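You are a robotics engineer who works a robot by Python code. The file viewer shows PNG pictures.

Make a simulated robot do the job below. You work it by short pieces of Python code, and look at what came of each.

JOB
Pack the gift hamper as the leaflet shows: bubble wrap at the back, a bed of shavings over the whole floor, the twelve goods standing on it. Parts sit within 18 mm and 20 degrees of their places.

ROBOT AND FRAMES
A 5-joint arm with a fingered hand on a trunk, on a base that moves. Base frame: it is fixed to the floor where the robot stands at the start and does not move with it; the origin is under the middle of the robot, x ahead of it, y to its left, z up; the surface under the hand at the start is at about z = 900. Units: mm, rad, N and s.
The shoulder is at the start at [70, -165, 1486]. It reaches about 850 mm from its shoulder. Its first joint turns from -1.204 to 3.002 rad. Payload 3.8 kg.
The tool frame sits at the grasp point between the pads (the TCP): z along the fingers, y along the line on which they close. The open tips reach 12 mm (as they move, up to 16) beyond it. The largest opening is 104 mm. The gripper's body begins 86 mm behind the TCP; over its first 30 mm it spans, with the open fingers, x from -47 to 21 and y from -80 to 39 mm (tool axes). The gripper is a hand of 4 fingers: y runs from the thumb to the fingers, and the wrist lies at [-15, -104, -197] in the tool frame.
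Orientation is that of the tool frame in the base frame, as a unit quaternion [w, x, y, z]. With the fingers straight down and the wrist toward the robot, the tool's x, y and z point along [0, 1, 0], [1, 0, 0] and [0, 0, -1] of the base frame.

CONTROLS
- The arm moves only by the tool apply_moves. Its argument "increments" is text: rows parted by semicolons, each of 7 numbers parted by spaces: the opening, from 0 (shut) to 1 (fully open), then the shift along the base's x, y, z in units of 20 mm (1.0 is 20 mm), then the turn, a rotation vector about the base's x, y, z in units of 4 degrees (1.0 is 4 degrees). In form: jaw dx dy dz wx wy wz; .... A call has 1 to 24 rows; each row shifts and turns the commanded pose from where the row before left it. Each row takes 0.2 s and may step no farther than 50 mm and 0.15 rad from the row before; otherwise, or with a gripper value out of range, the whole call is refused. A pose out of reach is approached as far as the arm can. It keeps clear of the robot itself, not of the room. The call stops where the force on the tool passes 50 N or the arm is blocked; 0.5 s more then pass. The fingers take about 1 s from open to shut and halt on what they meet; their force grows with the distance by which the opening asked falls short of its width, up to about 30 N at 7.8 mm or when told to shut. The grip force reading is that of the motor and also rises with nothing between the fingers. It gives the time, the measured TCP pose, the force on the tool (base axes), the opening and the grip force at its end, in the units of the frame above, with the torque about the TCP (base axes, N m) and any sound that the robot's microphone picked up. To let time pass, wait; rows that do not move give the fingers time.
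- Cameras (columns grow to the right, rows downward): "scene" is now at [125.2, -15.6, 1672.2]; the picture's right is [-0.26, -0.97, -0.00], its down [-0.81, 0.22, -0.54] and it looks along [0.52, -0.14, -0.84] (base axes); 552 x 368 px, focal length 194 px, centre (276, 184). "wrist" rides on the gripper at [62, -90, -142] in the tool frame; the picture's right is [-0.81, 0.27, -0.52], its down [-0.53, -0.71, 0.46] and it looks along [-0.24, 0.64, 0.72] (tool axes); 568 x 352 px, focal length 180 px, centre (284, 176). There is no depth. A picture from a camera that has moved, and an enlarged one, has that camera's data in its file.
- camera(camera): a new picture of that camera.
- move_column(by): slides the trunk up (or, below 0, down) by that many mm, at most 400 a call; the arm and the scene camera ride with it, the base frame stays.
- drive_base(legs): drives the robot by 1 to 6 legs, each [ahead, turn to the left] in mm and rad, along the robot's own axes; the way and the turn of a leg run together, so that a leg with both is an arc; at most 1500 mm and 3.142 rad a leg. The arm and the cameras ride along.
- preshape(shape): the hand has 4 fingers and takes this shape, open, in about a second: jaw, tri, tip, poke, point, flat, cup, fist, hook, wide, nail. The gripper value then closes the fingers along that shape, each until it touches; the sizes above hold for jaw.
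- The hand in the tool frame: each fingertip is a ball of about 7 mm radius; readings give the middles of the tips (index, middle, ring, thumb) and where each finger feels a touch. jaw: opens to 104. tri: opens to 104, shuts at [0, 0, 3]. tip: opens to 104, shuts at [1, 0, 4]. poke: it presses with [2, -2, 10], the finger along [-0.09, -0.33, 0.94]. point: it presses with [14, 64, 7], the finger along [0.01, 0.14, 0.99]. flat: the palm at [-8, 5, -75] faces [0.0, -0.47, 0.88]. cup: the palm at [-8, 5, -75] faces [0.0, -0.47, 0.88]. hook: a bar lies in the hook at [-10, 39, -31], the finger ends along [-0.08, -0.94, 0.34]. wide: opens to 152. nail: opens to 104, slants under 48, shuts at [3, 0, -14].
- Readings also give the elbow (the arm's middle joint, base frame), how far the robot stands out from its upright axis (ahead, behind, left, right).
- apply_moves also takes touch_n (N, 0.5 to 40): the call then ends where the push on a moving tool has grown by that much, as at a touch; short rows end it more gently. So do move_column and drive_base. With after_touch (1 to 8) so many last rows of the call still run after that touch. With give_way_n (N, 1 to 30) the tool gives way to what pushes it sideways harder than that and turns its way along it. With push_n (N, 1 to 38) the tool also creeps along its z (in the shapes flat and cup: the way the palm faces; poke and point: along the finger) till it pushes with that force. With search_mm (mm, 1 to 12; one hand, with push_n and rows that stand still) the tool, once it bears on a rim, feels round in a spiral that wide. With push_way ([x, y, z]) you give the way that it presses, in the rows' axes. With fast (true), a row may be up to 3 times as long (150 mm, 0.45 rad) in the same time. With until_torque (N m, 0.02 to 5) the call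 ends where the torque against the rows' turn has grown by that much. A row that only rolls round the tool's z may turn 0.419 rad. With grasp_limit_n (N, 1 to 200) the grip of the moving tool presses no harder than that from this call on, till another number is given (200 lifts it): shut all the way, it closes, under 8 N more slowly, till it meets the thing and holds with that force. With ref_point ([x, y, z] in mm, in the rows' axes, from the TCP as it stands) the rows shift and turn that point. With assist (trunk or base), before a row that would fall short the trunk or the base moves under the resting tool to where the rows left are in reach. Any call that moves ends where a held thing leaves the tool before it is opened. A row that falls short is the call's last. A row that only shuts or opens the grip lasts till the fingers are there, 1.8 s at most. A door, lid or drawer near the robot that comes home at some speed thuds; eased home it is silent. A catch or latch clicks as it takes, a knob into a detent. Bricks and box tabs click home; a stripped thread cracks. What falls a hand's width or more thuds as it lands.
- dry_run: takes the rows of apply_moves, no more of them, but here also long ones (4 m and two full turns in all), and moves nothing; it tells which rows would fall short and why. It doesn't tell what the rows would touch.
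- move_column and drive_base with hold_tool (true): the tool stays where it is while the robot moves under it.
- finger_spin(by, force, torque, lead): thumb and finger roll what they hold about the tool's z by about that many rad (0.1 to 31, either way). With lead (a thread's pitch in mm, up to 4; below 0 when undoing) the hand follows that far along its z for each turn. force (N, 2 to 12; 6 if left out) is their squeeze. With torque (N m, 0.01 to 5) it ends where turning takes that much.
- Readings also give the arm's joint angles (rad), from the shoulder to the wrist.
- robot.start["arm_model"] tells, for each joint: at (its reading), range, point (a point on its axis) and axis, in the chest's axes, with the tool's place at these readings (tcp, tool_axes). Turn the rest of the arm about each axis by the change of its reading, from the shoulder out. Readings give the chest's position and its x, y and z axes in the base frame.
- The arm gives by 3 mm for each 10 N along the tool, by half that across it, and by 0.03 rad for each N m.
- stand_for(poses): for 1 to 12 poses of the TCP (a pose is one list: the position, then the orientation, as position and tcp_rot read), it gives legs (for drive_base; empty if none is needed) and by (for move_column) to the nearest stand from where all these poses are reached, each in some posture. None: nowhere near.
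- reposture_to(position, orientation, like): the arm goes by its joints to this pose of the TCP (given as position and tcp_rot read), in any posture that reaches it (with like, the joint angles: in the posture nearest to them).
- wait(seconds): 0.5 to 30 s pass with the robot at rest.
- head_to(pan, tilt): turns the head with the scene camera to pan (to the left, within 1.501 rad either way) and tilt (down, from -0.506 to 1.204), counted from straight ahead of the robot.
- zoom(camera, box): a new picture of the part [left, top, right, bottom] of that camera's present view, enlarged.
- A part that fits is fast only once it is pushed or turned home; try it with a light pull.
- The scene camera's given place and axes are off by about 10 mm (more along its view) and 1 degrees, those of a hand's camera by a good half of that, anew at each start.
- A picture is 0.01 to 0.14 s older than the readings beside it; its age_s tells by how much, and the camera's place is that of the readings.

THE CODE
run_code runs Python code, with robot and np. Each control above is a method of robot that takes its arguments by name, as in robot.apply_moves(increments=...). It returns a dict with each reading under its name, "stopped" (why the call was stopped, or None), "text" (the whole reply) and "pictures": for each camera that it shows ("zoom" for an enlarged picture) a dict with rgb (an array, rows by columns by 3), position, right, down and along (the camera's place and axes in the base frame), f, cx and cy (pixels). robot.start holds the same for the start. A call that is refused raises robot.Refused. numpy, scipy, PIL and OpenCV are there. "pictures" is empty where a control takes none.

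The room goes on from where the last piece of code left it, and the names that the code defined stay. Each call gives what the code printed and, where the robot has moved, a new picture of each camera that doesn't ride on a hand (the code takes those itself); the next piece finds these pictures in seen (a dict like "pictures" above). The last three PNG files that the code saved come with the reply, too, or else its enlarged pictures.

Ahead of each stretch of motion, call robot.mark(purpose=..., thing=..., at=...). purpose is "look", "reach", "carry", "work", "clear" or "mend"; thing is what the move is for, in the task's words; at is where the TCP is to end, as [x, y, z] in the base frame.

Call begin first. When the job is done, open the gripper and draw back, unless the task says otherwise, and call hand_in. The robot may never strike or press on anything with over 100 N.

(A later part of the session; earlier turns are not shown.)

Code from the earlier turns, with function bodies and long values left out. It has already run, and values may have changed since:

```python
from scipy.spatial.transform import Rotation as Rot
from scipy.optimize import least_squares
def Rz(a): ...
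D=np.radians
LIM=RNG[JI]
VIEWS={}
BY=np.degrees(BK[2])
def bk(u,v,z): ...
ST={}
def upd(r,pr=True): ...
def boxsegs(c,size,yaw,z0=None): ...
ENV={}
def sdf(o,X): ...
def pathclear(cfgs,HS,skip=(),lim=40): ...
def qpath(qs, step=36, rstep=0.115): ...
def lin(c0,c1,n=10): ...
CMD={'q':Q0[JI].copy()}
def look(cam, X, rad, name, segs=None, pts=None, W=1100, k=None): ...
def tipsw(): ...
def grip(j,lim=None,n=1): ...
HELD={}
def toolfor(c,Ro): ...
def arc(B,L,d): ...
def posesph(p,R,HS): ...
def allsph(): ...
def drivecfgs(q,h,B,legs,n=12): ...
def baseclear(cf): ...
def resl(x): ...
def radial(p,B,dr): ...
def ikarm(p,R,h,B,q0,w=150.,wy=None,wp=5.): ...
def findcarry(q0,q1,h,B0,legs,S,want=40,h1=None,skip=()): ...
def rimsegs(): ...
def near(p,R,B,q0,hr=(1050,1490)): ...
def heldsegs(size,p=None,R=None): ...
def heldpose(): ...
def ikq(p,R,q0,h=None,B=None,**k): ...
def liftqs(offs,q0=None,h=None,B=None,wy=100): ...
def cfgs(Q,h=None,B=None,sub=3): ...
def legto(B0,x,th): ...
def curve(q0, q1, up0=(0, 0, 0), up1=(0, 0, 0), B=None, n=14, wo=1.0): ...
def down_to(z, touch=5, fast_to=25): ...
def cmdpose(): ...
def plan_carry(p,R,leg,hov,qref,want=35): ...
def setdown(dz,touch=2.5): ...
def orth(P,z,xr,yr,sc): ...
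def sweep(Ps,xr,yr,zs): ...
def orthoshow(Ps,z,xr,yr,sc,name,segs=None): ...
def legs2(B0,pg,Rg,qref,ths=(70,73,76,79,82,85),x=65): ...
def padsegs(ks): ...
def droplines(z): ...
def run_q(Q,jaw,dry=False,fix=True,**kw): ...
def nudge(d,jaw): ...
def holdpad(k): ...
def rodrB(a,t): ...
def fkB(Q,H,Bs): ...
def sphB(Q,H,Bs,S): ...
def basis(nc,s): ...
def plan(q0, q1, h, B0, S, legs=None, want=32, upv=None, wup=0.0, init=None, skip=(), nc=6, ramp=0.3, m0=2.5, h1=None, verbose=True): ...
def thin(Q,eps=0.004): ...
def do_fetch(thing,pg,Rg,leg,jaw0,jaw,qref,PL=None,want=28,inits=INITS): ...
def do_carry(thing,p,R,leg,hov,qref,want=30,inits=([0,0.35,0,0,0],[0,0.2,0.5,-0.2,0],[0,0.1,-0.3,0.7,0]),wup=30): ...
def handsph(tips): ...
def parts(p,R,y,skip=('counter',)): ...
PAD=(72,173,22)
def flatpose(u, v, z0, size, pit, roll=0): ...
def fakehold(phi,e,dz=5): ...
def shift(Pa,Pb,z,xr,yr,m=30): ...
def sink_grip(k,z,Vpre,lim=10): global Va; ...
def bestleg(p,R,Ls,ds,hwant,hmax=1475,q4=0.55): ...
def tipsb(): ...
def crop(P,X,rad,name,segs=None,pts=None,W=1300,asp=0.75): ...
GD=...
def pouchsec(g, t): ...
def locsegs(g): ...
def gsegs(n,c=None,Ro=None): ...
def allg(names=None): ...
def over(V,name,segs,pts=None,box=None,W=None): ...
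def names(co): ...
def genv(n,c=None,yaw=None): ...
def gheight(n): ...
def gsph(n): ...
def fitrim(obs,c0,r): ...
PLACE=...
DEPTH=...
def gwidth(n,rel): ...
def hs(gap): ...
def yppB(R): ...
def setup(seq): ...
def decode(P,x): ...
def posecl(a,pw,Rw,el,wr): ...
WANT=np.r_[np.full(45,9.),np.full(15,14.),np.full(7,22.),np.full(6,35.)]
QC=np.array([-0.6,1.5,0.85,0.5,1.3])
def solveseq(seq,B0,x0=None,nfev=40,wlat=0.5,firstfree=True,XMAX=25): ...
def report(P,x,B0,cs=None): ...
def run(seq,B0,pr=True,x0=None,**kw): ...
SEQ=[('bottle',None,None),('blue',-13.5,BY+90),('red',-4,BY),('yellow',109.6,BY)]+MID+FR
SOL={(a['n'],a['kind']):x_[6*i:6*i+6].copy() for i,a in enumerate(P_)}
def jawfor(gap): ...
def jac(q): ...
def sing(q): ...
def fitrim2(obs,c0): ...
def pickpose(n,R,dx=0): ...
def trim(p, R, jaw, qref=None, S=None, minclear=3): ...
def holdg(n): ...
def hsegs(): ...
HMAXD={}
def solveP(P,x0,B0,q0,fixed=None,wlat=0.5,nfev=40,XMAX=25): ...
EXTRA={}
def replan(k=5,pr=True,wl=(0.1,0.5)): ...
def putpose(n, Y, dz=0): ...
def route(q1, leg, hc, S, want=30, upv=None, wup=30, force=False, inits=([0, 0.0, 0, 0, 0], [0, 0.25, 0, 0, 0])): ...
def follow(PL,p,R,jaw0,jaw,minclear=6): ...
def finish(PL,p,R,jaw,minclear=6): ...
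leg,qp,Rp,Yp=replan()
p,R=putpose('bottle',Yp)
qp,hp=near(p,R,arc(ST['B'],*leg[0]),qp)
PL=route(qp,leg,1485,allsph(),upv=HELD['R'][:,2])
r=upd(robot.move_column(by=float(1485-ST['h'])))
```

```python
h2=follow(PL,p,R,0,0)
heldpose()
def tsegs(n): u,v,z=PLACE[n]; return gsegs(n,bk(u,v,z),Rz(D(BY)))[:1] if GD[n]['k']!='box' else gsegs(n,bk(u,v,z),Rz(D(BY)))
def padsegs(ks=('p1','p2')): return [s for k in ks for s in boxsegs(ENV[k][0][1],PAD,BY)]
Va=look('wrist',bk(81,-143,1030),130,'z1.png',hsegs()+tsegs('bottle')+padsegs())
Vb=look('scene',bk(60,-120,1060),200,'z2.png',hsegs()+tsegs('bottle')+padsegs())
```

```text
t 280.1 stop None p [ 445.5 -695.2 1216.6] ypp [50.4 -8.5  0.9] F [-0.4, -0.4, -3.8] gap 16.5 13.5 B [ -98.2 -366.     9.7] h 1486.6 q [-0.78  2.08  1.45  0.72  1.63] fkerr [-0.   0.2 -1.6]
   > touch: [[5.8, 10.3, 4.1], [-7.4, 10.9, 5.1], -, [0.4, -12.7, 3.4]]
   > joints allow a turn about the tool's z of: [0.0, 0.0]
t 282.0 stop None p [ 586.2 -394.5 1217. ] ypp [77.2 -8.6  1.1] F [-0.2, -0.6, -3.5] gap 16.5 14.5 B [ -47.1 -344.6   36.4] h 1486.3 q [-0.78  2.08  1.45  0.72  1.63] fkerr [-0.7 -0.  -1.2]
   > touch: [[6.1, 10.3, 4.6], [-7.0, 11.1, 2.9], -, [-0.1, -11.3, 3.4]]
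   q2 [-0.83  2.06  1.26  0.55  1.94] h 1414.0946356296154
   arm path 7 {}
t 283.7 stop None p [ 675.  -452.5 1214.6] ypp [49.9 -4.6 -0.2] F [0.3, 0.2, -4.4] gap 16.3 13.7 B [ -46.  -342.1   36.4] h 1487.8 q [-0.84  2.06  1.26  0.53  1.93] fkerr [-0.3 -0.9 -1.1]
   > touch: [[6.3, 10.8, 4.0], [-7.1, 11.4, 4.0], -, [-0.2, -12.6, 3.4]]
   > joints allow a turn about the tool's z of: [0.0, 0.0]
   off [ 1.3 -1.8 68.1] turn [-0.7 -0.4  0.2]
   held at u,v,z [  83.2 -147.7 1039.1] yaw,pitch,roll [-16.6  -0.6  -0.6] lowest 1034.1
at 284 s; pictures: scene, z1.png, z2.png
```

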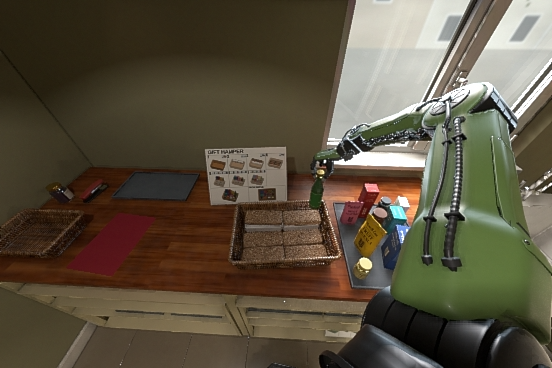

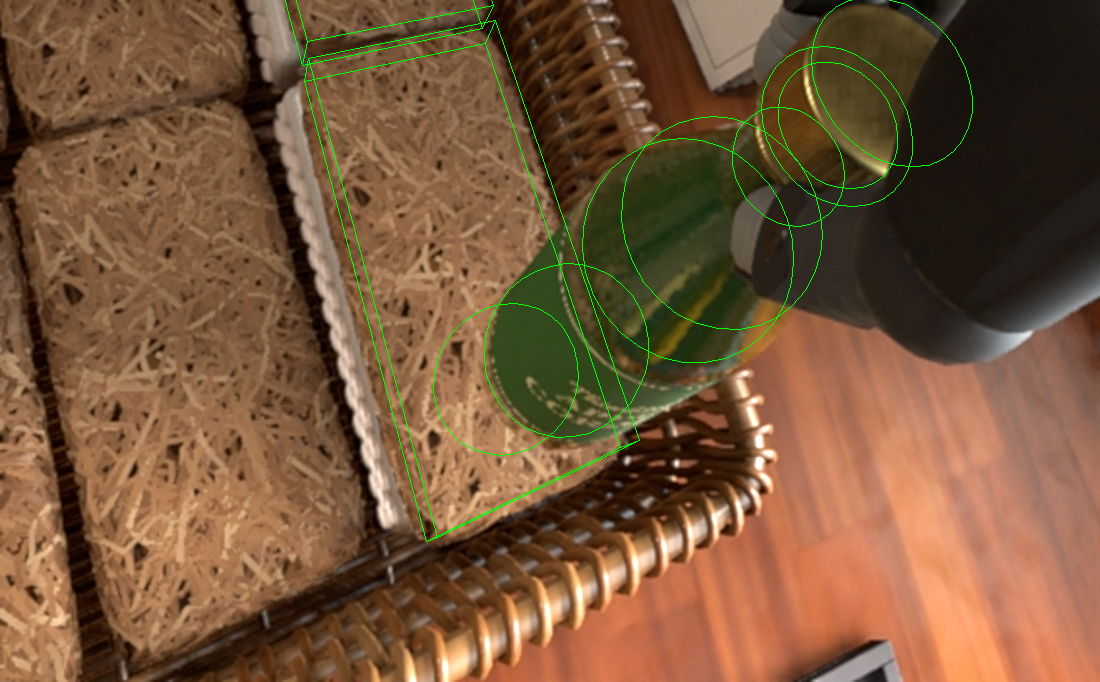

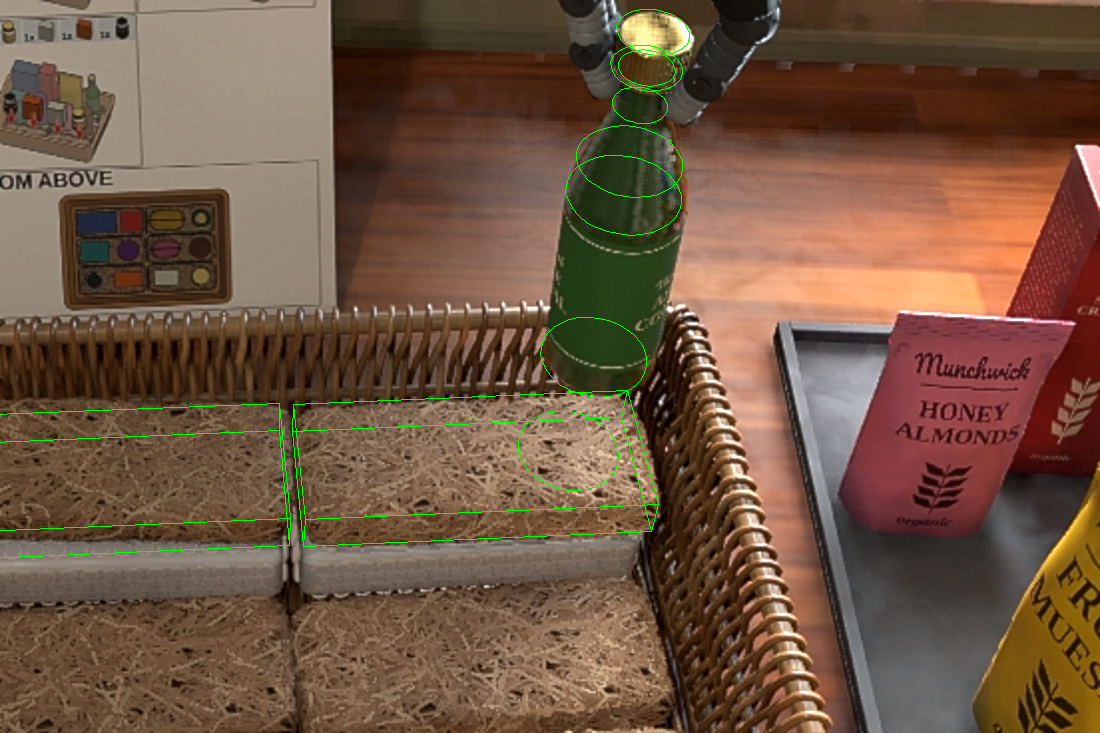

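```python
HELD['c']=HELD['c']+ST['R'].T@[1,-1.5,-1]
p,R=putpose('bottle',Yp)
def lower(p,pre=14,touch=2.0,over=6):
    dz=p[2]-ST['p'][2]
    if dz<-pre-10:
        r=upd(robot.move_column(by=float(dz+pre))); assert not r['stopped']
    f0=ST['force']
    r=setdown(p[2]-ST['p'][2]-over,touch); return r
h2=trim(p+[-1,1,0],R,0); heldpose()
r=lower(p)
Va=look('wrist',bk(81,-143,1030),130,'z1.png',hsegs()+tsegs('bottle')+padsegs())
Vb=look('scene',bk(70,-130,1050),150,'z2.png',hsegs()+tsegs('bottle')+padsegs())
```

```text
trim dq [-0.   -0.01  0.01 -0.01 -0.01] h 1420.0
t 284.5 stop None p [ 670.9 -449.4 1211.2] ypp [49.6 -4.7 -0.3] F [-0.2, 0.6, -4.3] gap 16.1 14.2 B [ -45.8 -342.1   36.4] h 1487.8 q [-0.84  2.05  1.29  0.51  1.92] fkerr [-1.2 -0.3  0.3]
   > touch: [[6.8, 9.0, 3.9], [-7.0, 10.8, 3.7], -, [0.4, -11.9, 3.3]]
   > joints allow a turn about the tool's z of: [0.0, 0.0]
   off [-0.8 -1.2 63.7]
   held at u,v,z [  79.9 -145.7 1034.7] yaw,pitch,roll [-16.9  -0.4  -0.6] lowest 1029.7
t 285.7 stop None p [ 672.1 -450.1 1160.6] ypp [49.7 -4.7 -0.1] F [0.5, -1.0, -3.6] gap 16.1 13.9 B [ -46.1 -343.1   36.4] h 1437.5 q [-0.84  2.05  1.28  0.52  1.93] fkerr [ 0.8 -0.6 -1. ]
   > touch: [[5.6, 9.9, 4.5], [-6.6, 10.8, 3.4], -, [-0.2, -11.7, 3.1]]
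t 287.3 stop the force on the tool changed by as much as was asked; the commanded pose is now the measured one p [ 671.7 -450.5 1147. ] ypp [49.7 -4.9 -0.1] F [0.5, 0.1, -2.3] gap 16.2 13.5 B [ -46.2 -343.9   36.4] h 1425.6 q [-0.84  2.05  1.28  0.52  1.92] fkerr [ 0.8  0.  -2.4]
   > touch: [[5.6, 9.5, 3.9], [-7.2, 11.0, 4.5], -, [0.5, -11.1, 3.7]]
   > stopped: the force on the tool changed by as much as was asked; the commanded pose is now the measured one
   held at u,v,z [  80.6 -146.1  970.5] yaw,pitch,roll [-16.8  -0.4  -0.4] lowest 965.5
at 287 s; pictures: scene, z1.png, z2.png
```

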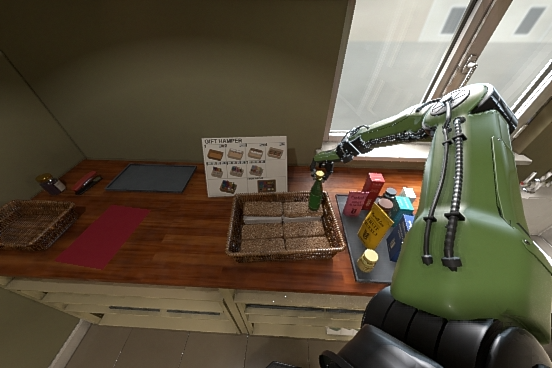

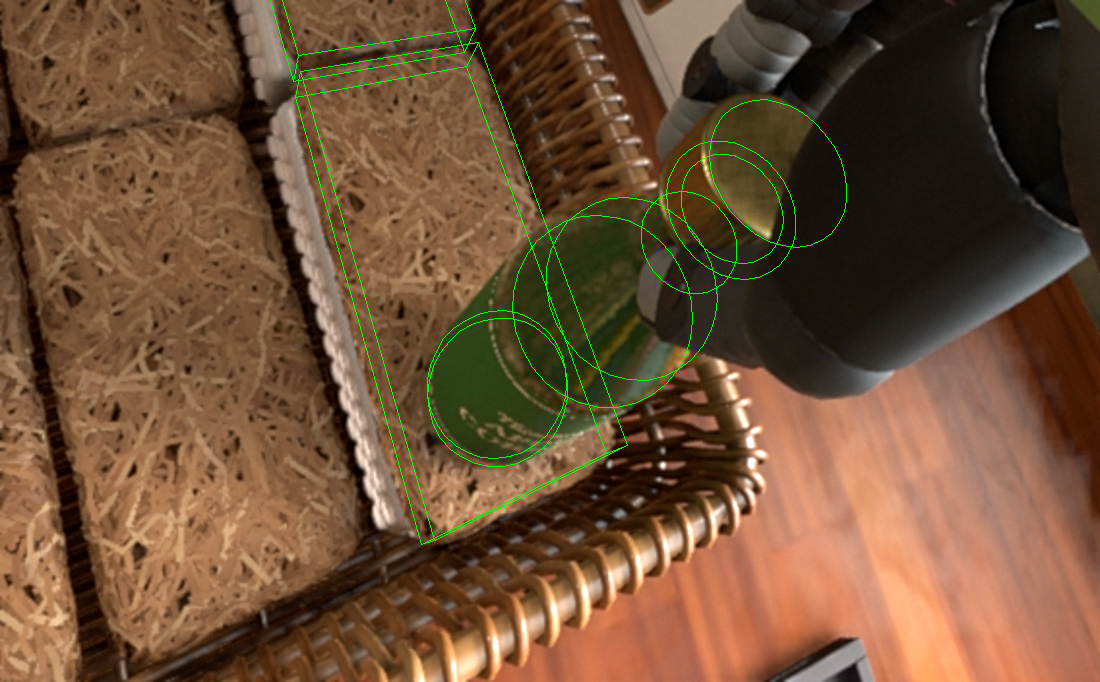

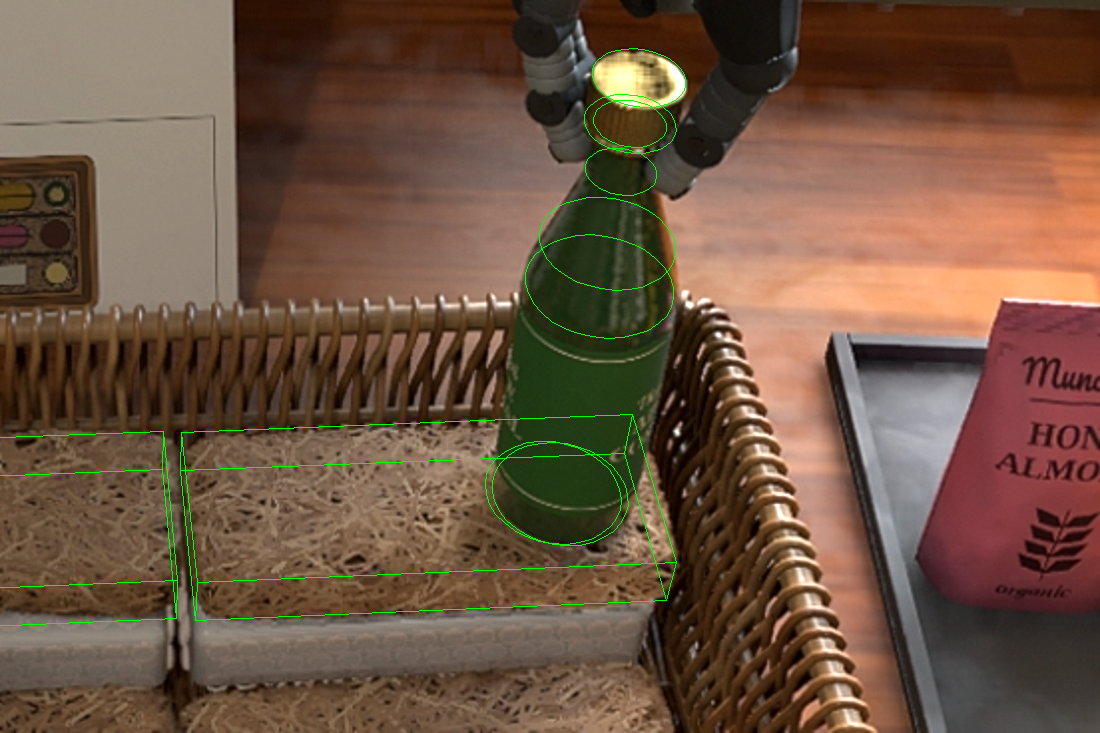

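```python
def release(n,gap,up,jaw=None):
    c=ST['p']+ST['R']@HELD['c']; Ro=ST['R']@HELD['R']; yo=np.degrees(np.arctan2(Ro[1,0],Ro[0,0]))
    robot.mark(purpose='clear',thing=NAME[n],at=(ST['p']+[0,0,up]).round().tolist())
    r=grip(jawfor(gap) if jaw is None else jaw); HELD.clear()
    GD[n].update(c=list(c[:2]),z=PLACE[n][2],yaw=yo,done=True); ENV[n]=genv(n); return r
NAME={'bottle':'green bottle','blue':'blue oats box','red':'red crackers box','yellow':'yellow muesli pouch','brown':'brown cocoa can','pink':'pink almond pouch','purple':'purple tube','teal':'teal tea box','yjar':'yellow jar','white':'white mint box','orange':'orange toffee box','black':'black jar'}
r=release('bottle',46,1485-ST['h'])
Vb=look('scene',bk(70,-130,1050),150,'z2.png',gsegs('bottle')+padsegs())
def widetips(y): return [[6,y,3],[-11,y,4],[-28,y+1,0],[0,-y,2]]
_setup=setup
def setup(seq):
    P=_setup(seq)
    for a in P:
        if a['n']=='blue':
            a['S']=handsph(widetips(49+7+(9 if a['kind']=='pick' else 6))); yw=D(a['y']); a['c']=a['c']+5*np.array([-np.sin(yw),np.cos(yw),0])
    return P
OWN=np.r_[7:10,17:20,27:30,37:43,45:67]
OWN_TRI=np.r_[7:10,17:30,37:43,45:67]
def posecl(a,pw,Rw,el,wr):
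    S=a['S']; s=np.linspace(0,1,6)[:,None]; ow=OWN if a['n']=='blue' else OWN_TRI
    X=np.vstack([pw+S[:,:3]@Rw.T,el*(1-s)+wr*s]); rad=np.r_[S[:,3],np.linspace(62,46,6)]
    d=np.array([sdf(o,X)-rad for o in a['obs']]); do=np.min([sdf(o,X[ow])-rad[ow] for o in a['own']],0)
    return d,do
SEQ[1]=('blue',-13.4,BY+90)
leg,qg,Rg,Yg=replan(6); print(leg)
```

```text
t 288.7 stop None p [ 671.  -449.5 1147.2] ypp [49.7 -4.6 -0.1] F [-0.7, -0.4, 0.7] gap 43.1 0.1 B [ -46.8 -343.1   36.4] h 1424.5 q [-0.84  2.05  1.29  0.51  1.92] fkerr [ 0.4  0.4 -0.4]
   > mean force: [0.07, -0.21, -0.9]
   > joints allow a turn about the tool's z of: [0.0, 0.0]
   tips [[9.2, 29.7, 4.5], [-8.1, 29.0, 4.1], [-24.8, -7.4, -55.5], [0.0, -29.1, 3.1]]
blue   pick ypp  -13  -19   -0 B    25  -323   -4 h 1361 L   75 lat   -0 q [-0.79  2.02  1.68  0.07  2.36] purple 23 31 own 15 1.8
blue   put  ypp   95  -19   -0 B    25  -323   54 h 1302 L    0 lat   -0 q [-0.71  2.15  1.25  1.11  1.84] basket 20 103 own 15 2.2
red    pick ypp   -4  -35    1 B    -1  -349   34 h 1272 L  -37 lat   -0 q [-0.7   1.7   0.58  0.96  2.58] pink 43 32 own 6 2.3
red    put  ypp    5  -35    1 B   -21  -366   46 h 1418 L  -26 lat   -0 q [-0.72  1.95  1.82 -0.32  2.86] blue 0 27 own 6 3.8
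yellow pick ypp  110  -21    2 B    26  -340   12 h 1235 L   54 lat   -0 q [-1.04  2.42  0.8   1.88  1.05] brown 44 100 own 14 7.2
yellow put  ypp    5  -21    2 B    25  -339   29 h 1426 L   -1 lat    1 q [-0.82  2.33  1.94 -0.38  2.89] bottle 23 31 own 14 8.0
[[76.28730461762655, -0.7101107747083036]]
at 289 s; pictures: scene, z2.png
```

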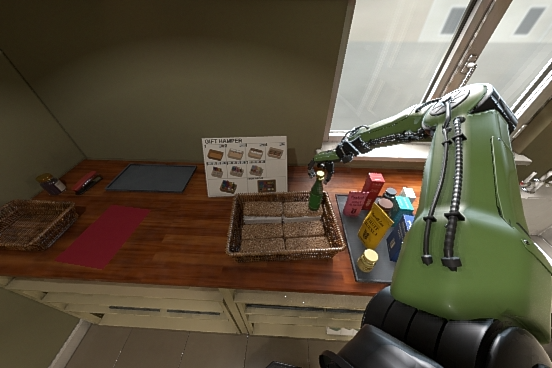

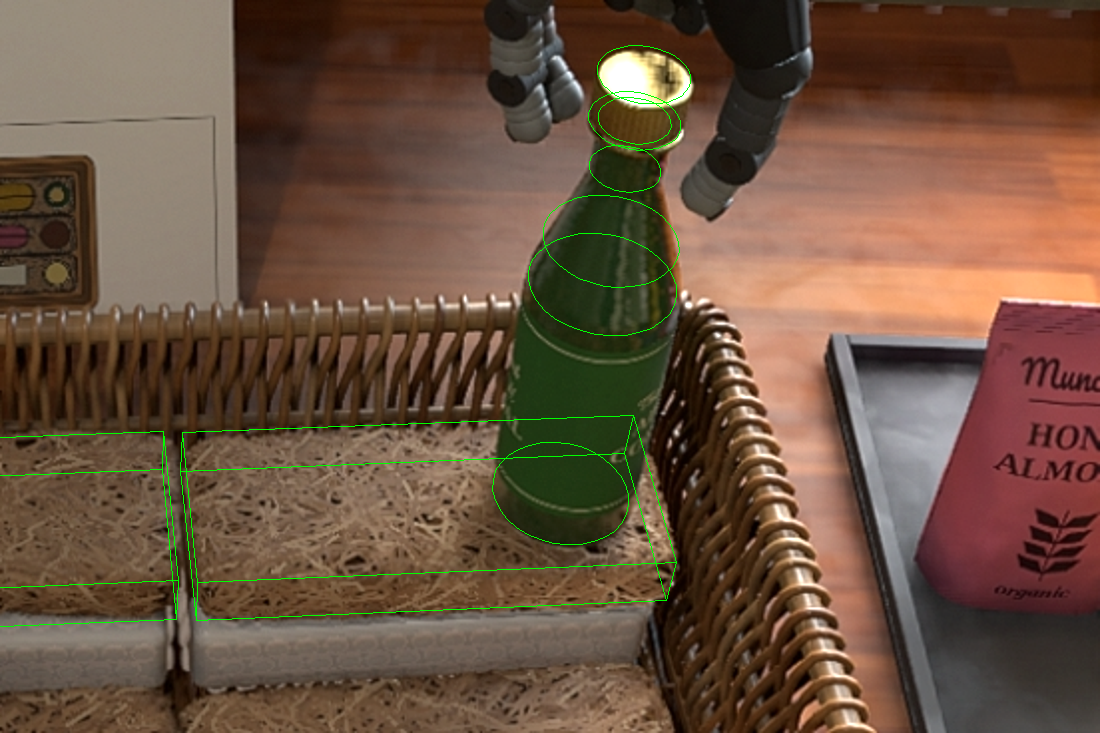

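```python
pg=pickpose('blue',Rg)+5*np.array([-np.sin(Yg),np.cos(Yg),0]); qg,hg=near(pg,Rg,arc(ST['B'],*leg[0]),qg); print(pg,qg,hg)
Sw=handsph(widetips(84))
print('up',pathclear(lin((CMD['q'],ST['h'],ST['B']),(CMD['q'],1485,ST['B'])),allsph(),lim=20))
PL=route(qg,leg,1485,Sw); assert PL['viol']<3
r=upd(robot.move_column(by=float(1485-ST['h']))); assert not r['stopped']
robot.mark(purpose='reach',thing=NAME['blue'],at=pg.round().tolist())
assert PL['Q1'] is None
r=upd(robot.drive_base(legs=leg)); assert not r['stopped']
r=upd(robot.preshape(shape='wide')); print(r['fingertips'])
h2=finish(PL,pg,Rg,0.78); print(ST['fingertips'],ST['finger_gap'])
print(pathclear(lin((CMD['q'],ST['h'],ST['B']),(CMD['q'],h2,ST['B'])),handsph(ST['fingertips']),lim=30))
Va=look('wrist',[502,-774,1075],130,'z1.png',allg(['blue','purple','yellow']),tipsw())
Vb=look('scene',[502,-774,1075],170,'z2.png',allg(['blue','purple','yellow']),tipsw())
```

```text
[ 502.79 -769.94 1058.79] [-0.79  2.02  1.68  0.07  2.36] 1361.4575749161243
up {'bottle': (7.3, 'sph10', '2/10')}
   drive as it stands {'bottle': (40.8, 'sph0', '3/20')}
   plan cost 491 viol 0.0 qc None of 34 {} tilt None zmax 1209.0
   plan cost 491 viol 0.0 qc None of 34 {} tilt None zmax 1209.0
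t 290.0 stop None p [ 671.1 -449.9 1207.2] ypp [49.7 -4.8 -0.3] F [-0.9, -0.2, 0.4] gap 43.5 0.1 B [ -47.5 -343.7   36.4] h 1483.2 q [-0.84  2.05  1.28  0.52  1.92] fkerr [1.5 0.4 0.2]
t 292.5 stop None p [ 495.2 -877.2 1207.7] ypp [ 8.4 -4.6 -0.2] F [-0.5, -0.6, -0.4] gap 43.5 0.0 B [  26.4 -322.7   -5. ] h 1485.1 q [-0.84  2.05  1.28  0.52  1.93] fkerr [ 0.8  0.3 -1.8]
t 293.4 stop None p [ 495.4 -877.6 1207.3] ypp [ 8.4 -4.7 -0.4] F [0.2, 0.0, 0.7] gap 148.6 0.1 B [  26.  -321.7   -5. ] h 1483.9 q [-0.84  2.05  1.28  0.52  1.93] fkerr [ 1.2 -1.3 -1. ]
[[5.7, 81.0, -12.8], [-10.5, 80.2, -11.0], [-28.0, 77.2, -12.8], [-1.1, -81.5, -12.6]]
   q2 [-0.78  2.04  1.69  0.08  2.37] h 1355.3991436447131
   arm path 7 {}
t 295.1 stop None p [ 503.3 -769.7 1187.6] ypp [-13.5 -19.5  -0. ] F [-0.4, -0.6, 0.0] gap 120.7 0.1 B [  25.9 -321.8   -5. ] h 1483.9 q [-0.78  2.04  1.7   0.07  2.37] fkerr [ 0.9 -1.2  0.2]
   > joints allow a turn about the tool's z of: [0.0, 0.0]
   off [  0.5   0.2 128.8] turn [ 0.  -0.2 -0.2]
[[5.8, 66.4, -1.5], [-10.7, 65.9, 0.0], [-26.6, 67.0, -4.0], [-0.1, -66.1, -2.7]] 120.7
{'blue': (3.3, 'sph24', '10/10')}
at 295 s; pictures: scene, z1.png, z2.png
```

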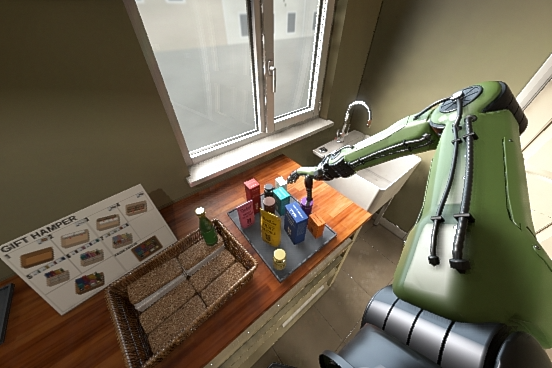

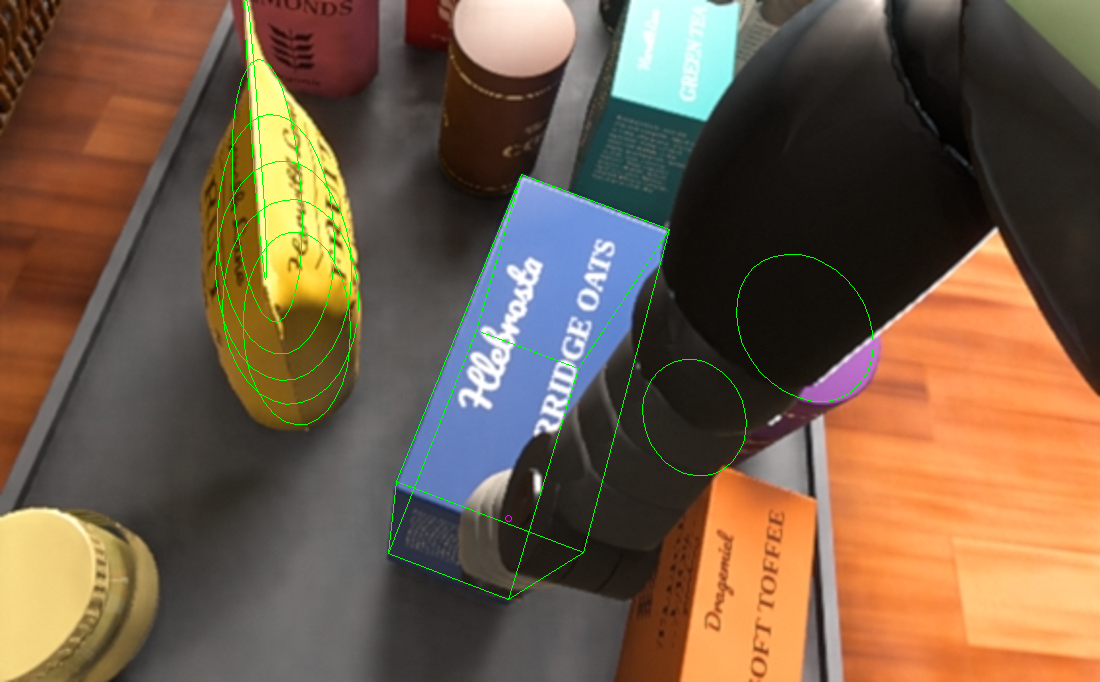

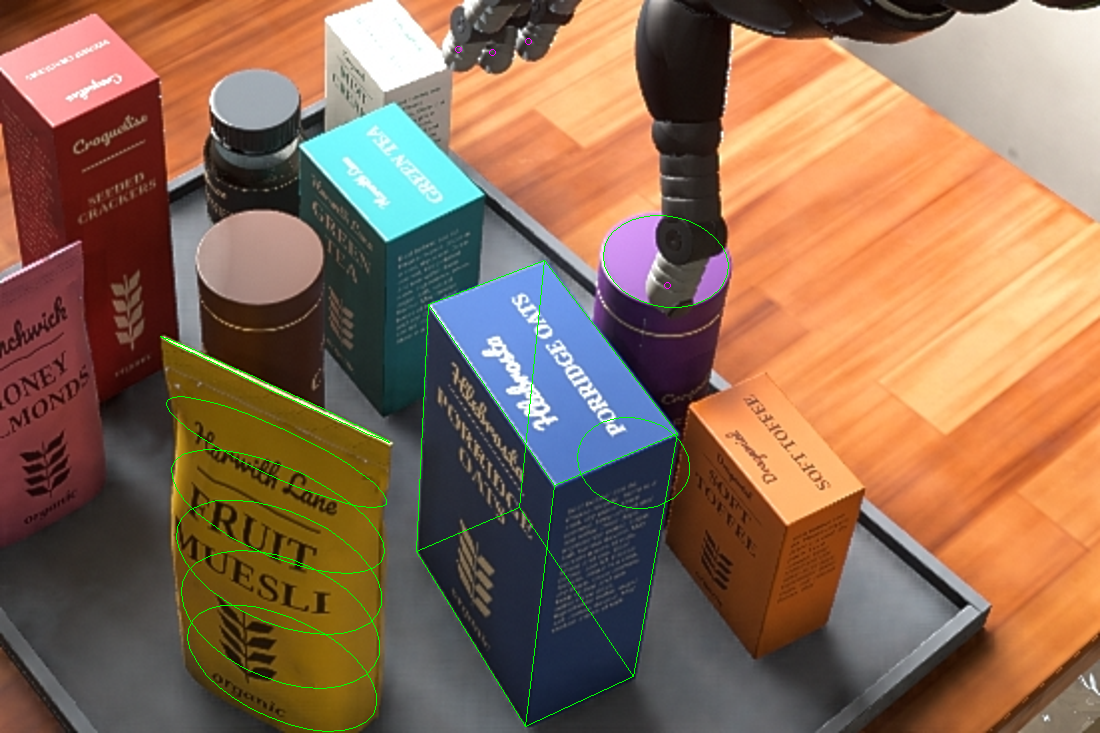

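```python
S=handsph(ST['fingertips']); X=ST['p']+S[:,:3]@ST['R'].T
Vb=look('scene',ST['p']+[10,0,35],110,'z1.png',[X[0:10],X[10:20],X[20:30],X[30:43]],tipsw(),W=1300)
Vc=crop(VIEWS['M0'],[420,-640,1170],130,'z2.png')
for dep in (20,16,12,9):
    p_=pg+[0,0,20-dep]; S=handsph(widetips(56)); X=p_+S[:,:3]@Rg.T; d=sdf(ENV['blue'][0],X)-S[:,3]
    print(dep,d[0:6].round(1),d[10:16].round(1),d[20:26].round(1),d[30:36].round(1))
```

```text
20 [-0.1 -0.9 -1.7 -2.5 -2.4  3.7] [-0.2  1.4  2.9  4.5  4.   7.4] [ 0.9  0.4 -0.1 -0.5 -1.6 -0.4] [-1.2 -2.6 -4.1 -4.8  1.6 10.2]
16 [-0.1 -0.9 -1.7 -2.3  1.1  7.6] [-0.2  1.4  2.9  4.5  5.4 10.3] [ 0.9  0.4 -0.1 -0.5 -1.6  1.8] [-1.2 -2.6 -4.1 -2.   5.6 14.2]
12 [-0.1 -0.9 -1.7 -0.4  4.9 11.6] [-0.2  1.4  2.9  4.6  7.6 13.6] [ 0.9  0.4 -0.1 -0.5 -0.5  4.9] [-1.2 -2.6 -2.9  1.6  9.5 18.2]
9 [-0.1 -0.9 -0.8  2.   7.8 14.6] [-0.2  1.4  2.9  5.3  9.7 16.2] [ 0.9  0.4 -0.1 -0.5  1.4  7.5] [-1.2 -2.6 -0.8  4.4 12.5 21.2]
at 295 s; pictures: z1.png, z2.png
```

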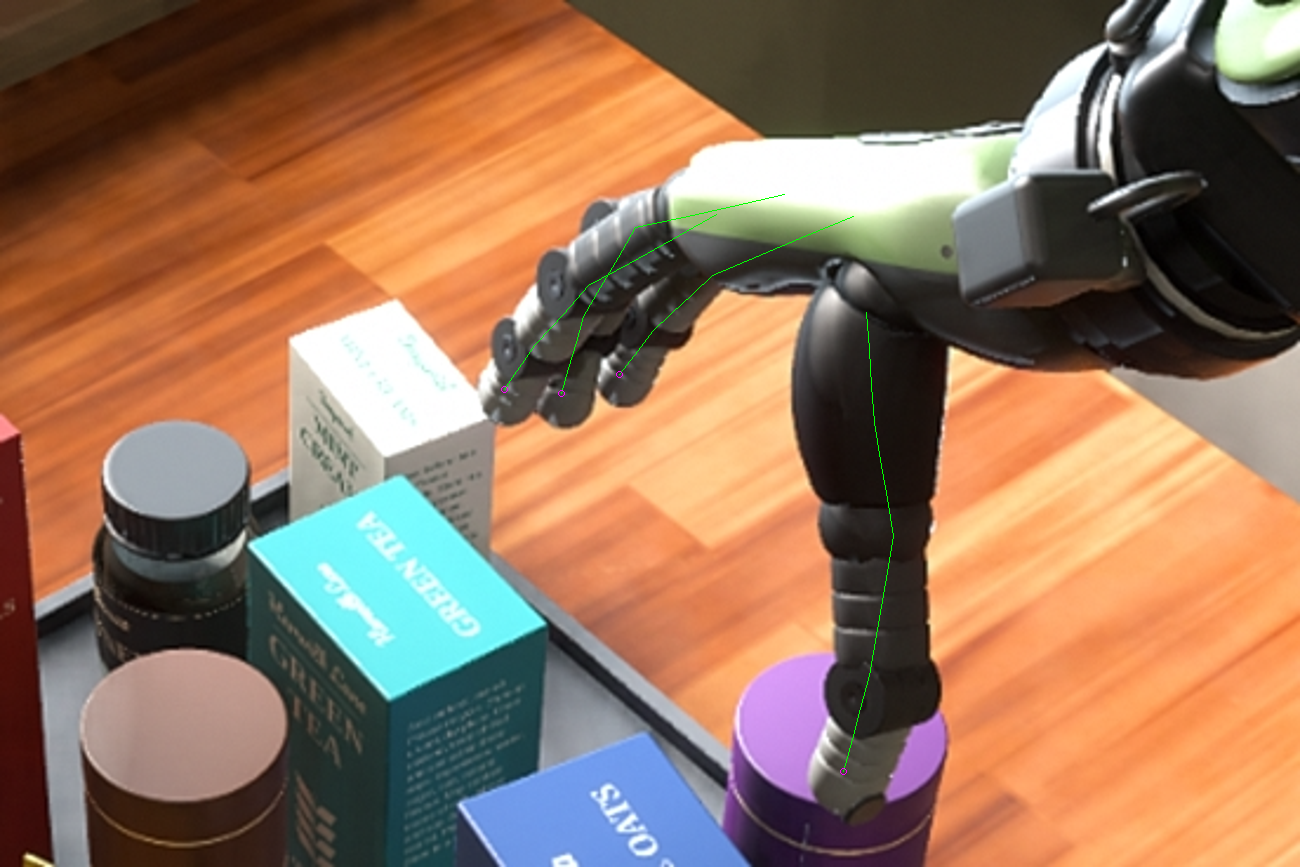

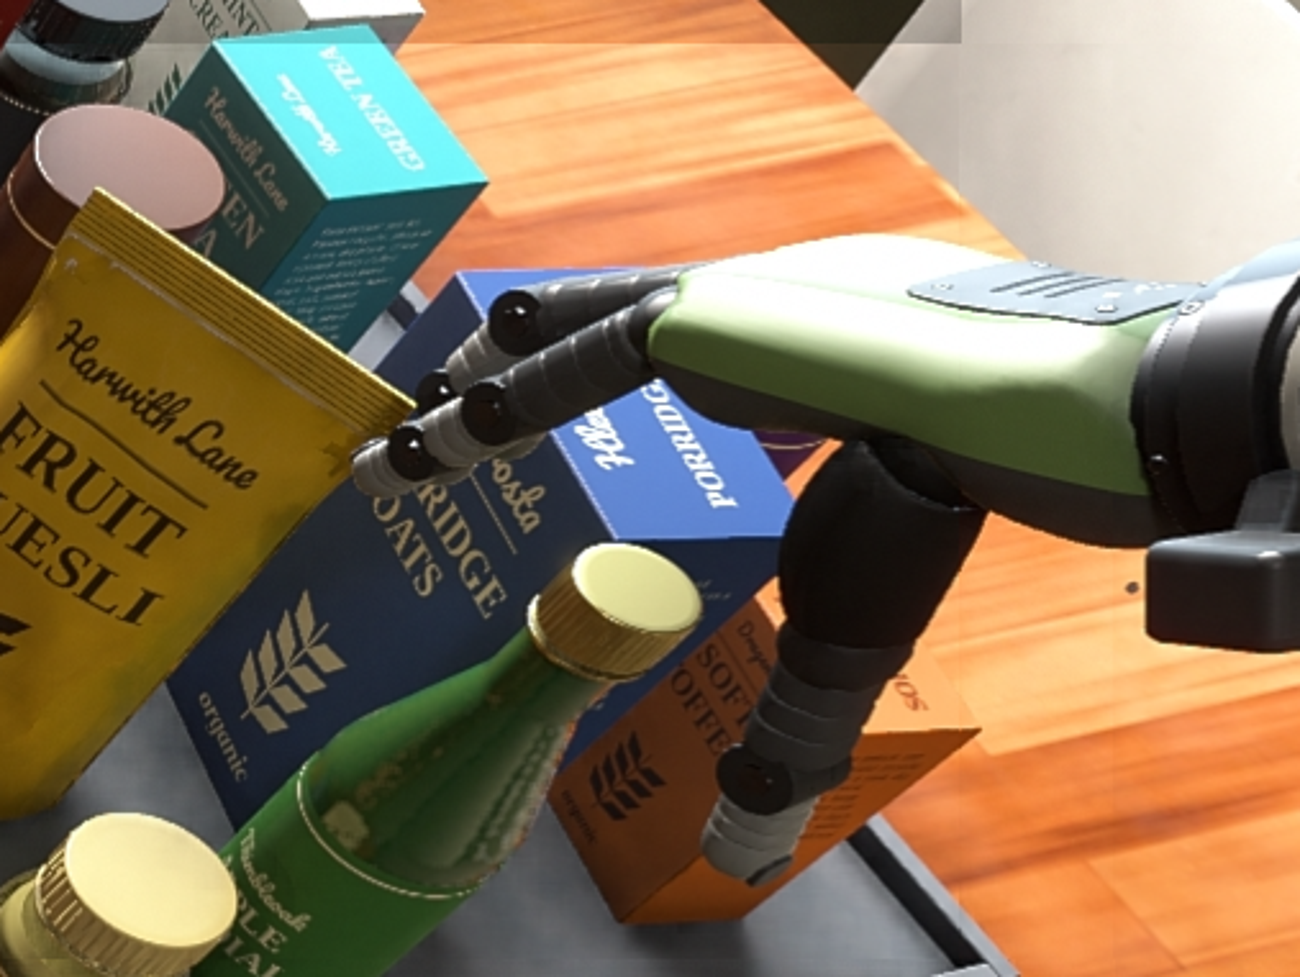

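```python
DEPTH['blue']=13; pg=pg+[0,0,7]
r=upd(robot.move_column(by=float(pg[2]-ST['p'][2]))); print(ST['p']-pg); assert 'touch' not in r and not r['stopped']
r=grip(0,14,2); holdg('blue')
Va=look('wrist',[502,-774,1065],110,'z1.png',hsegs(),tipsw())
Vb=look('scene',[502,-774,1030],150,'z2.png',hsegs(),tipsw())
```

```text
t 297.1 stop None p [ 504.6 -769.3 1066.6] ypp [-13.3 -19.5   0. ] F [-0.6, -0.4, -0.4] gap 119.4 0.0 B [  26.5 -322.    -5. ] h 1361.6 q [-0.78  2.04  1.69  0.08  2.37] fkerr [ 0.3 -0.6 -0.3]
[1.81 0.64 0.81]
t 298.6 stop None p [ 504.1 -769.6 1066.9] ypp [-13.4 -19.5   0. ] F [-0.9, -0.5, 2.4] gap 95.0 8.0 B [  26.  -322.2   -5. ] h 1361.6 q [-0.78  2.04  1.69  0.08  2.37] fkerr [ 0.4 -0.2 -0.2]
   > mean force: [0.87, -0.2, 1.14]
   > touch: [[6.2, 48.0, -7.7], [-10.1, 48.9, 3.6], [-27.1, 48.4, -0.1], [-0.9, -52.4, -9.7]]
   > joints allow a turn about the tool's z of: [0.0, 0.0]
   tips [[5.9, 56.7, 3.4], [-11.6, 54.1, 4.0], [-28.1, 52.6, 0.2], [-0.1, -60.7, 1.3]]
at 299 s; pictures: scene, z1.png, z2.png
```

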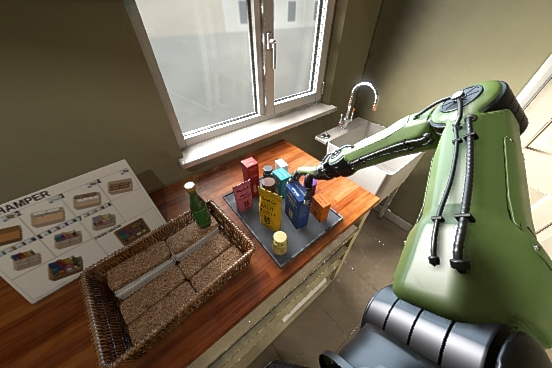

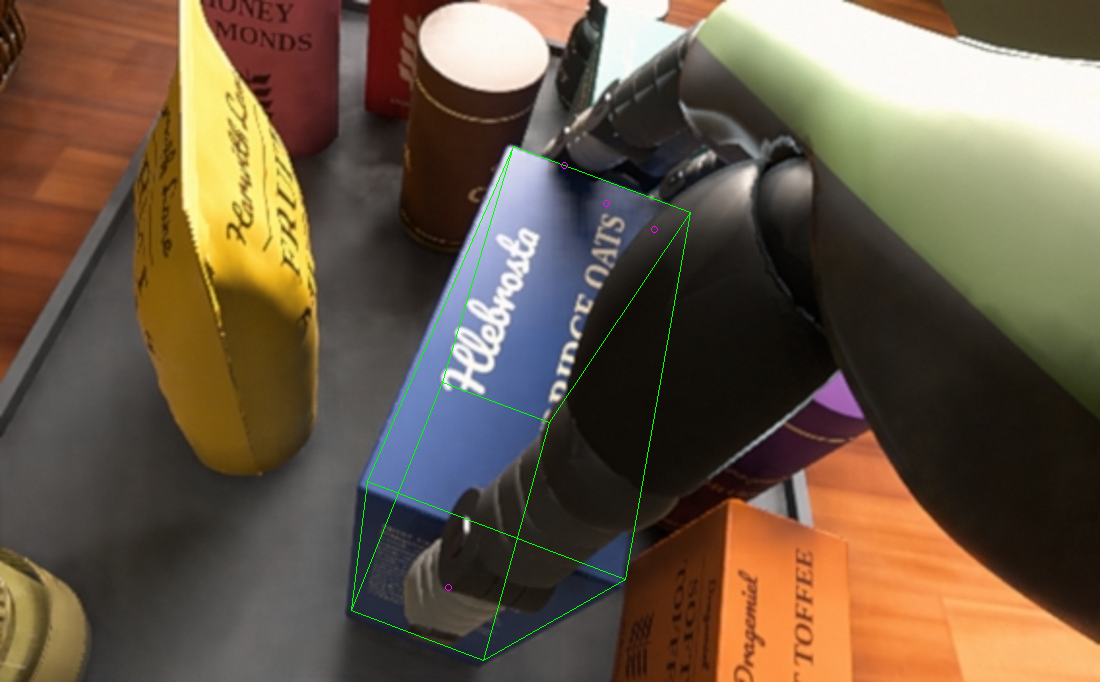

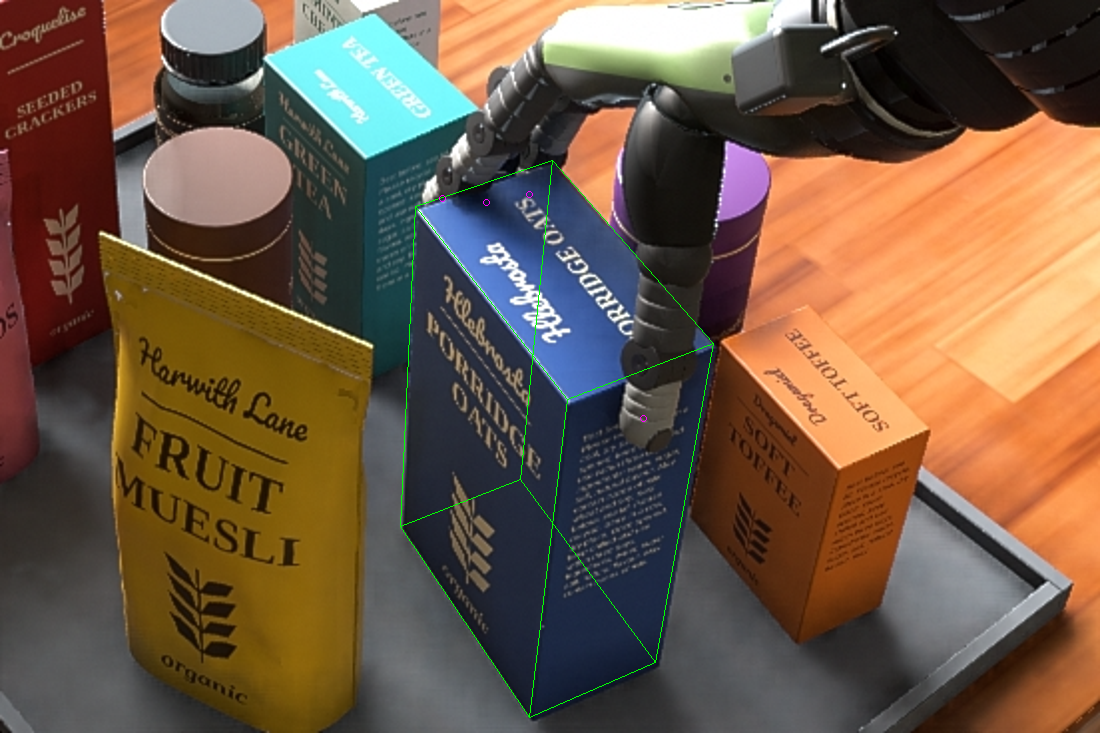

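```python
HELD['c']=HELD['c']+[0,-1.5,0]
leg,qp,Rp,Yp=replan(5)
p,R=putpose('blue',Yp); qp,hp=near(p,R,arc(ST['B'],*leg[0]),qp); print(leg,p,qp,hp)
PL=route(qp,leg,1485,allsph(),upv=HELD['R'][:,2],wup=60)
print('lift',pathclear(lin((CMD['q'],ST['h'],ST['B']),(CMD['q'],1485,ST['B'])),allsph(),lim=20))
robot.mark(purpose='carry',thing=NAME['blue'],at=p.round().tolist())
r=upd(robot.move_column(by=float(1485-ST['h']))); print(r['fingertips'])
Va=look('wrist',ST['p'],110,'z1.png',hsegs(),tipsw())
Vb=look('scene',ST['p']-[0,0,60],150,'z2.png',hsegs(),tipsw())
```

```text
blue   put  ypp   95  -20    0 B    25  -323   55 h 1336 L   -1 lat   -0 q [-0.75  2.11  1.25  1.08  1.81] basket 20 110 own 21 2.2
red    pick ypp   -4  -36    1 B    -8  -357   36 h 1271 L  -47 lat   -0 q [-0.69  1.68  0.55  0.98  2.59] pink 43 32 own 7 2.5
red    put  ypp    5  -36    1 B   -31  -378   48 h 1418 L  -31 lat   -0 q [-0.72  1.92  1.78 -0.3   2.86] blue 0 27 own 7 3.9
yellow pick ypp  110  -21    3 B    26  -345   13 h 1236 L   66 lat   -0 q [-1.03  2.41  0.82  1.88  1.06] brown 44 100 own 13 6.9
yellow put  ypp    5  -21    3 B    25  -344   30 h 1427 L   -0 lat    1 q [-0.81  2.32  1.94 -0.39  2.89] bottle 23 30 own 13 8.0
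[[-0.9758158464069934, 1.043540916728597]] [ 649.24 -184.22 1132.4 ] [-0.74  2.12  1.25  1.08  1.81] 1334.0282270861694
   drive as it stands {'yellow': (-7.9, 'sph77', '3/20'), 'purple': (33.7, 'sph92', '0/20'), 'orange': (53.3, 'sph82', '0/20'), 'brown': (27.0, 'sph92', '3/20'), 'teal': (56.0, 'sph92', '2/20'), 'pink': (10.9, 'sph92', '7/20'), 'basket': (20.0, 'sph87', '8/20'), 'bottle': (-12.6, 'sph82', '11/20'), 'p1': (56.5, 'sph87', '9/20'), 'p2': (56.5, 'sph87', '18/20')}
   plan cost 2262 viol 0.1 qc [-0.77  2.21  1.21  0.53  2.59] of 63 {'purple': (22.2, 5)} tilt 2.7627047644072884 zmax 1310.0
   plan cost 2878 viol 0.3 qc [-0.74  2.21  1.39  0.25  2.76] of 63 {'purple': (25.9, 6)} tilt 5.219222567304133 zmax 1297.0
lift {'counter': (3.6, 'sph87', '0/10')}
t 300.6 stop None p [ 502.8 -770.8 1188.8] ypp [-13.4 -19.6  -0.1] F [0.4, -0.5, -4.7] gap 93.3 14.0 B [  25.8 -323.3   -5. ] h 1486.0 q [-0.78  2.03  1.7   0.07  2.37] fkerr [ 0.6 -0.6 -1. ]
   > touch: [[4.8, 48.9, 7.5], [-11.2, 48.6, 2.9], [-26.9, 47.4, 0.9], [0.3, -50.1, -7.9]]
[[6.3, 51.9, 3.8], [-10.8, 53.5, 4.1], [-26.4, 53.2, 1.1], [-0.4, -57.3, 1.9]]
at 301 s; pictures: scene, z1.png, z2.png
```

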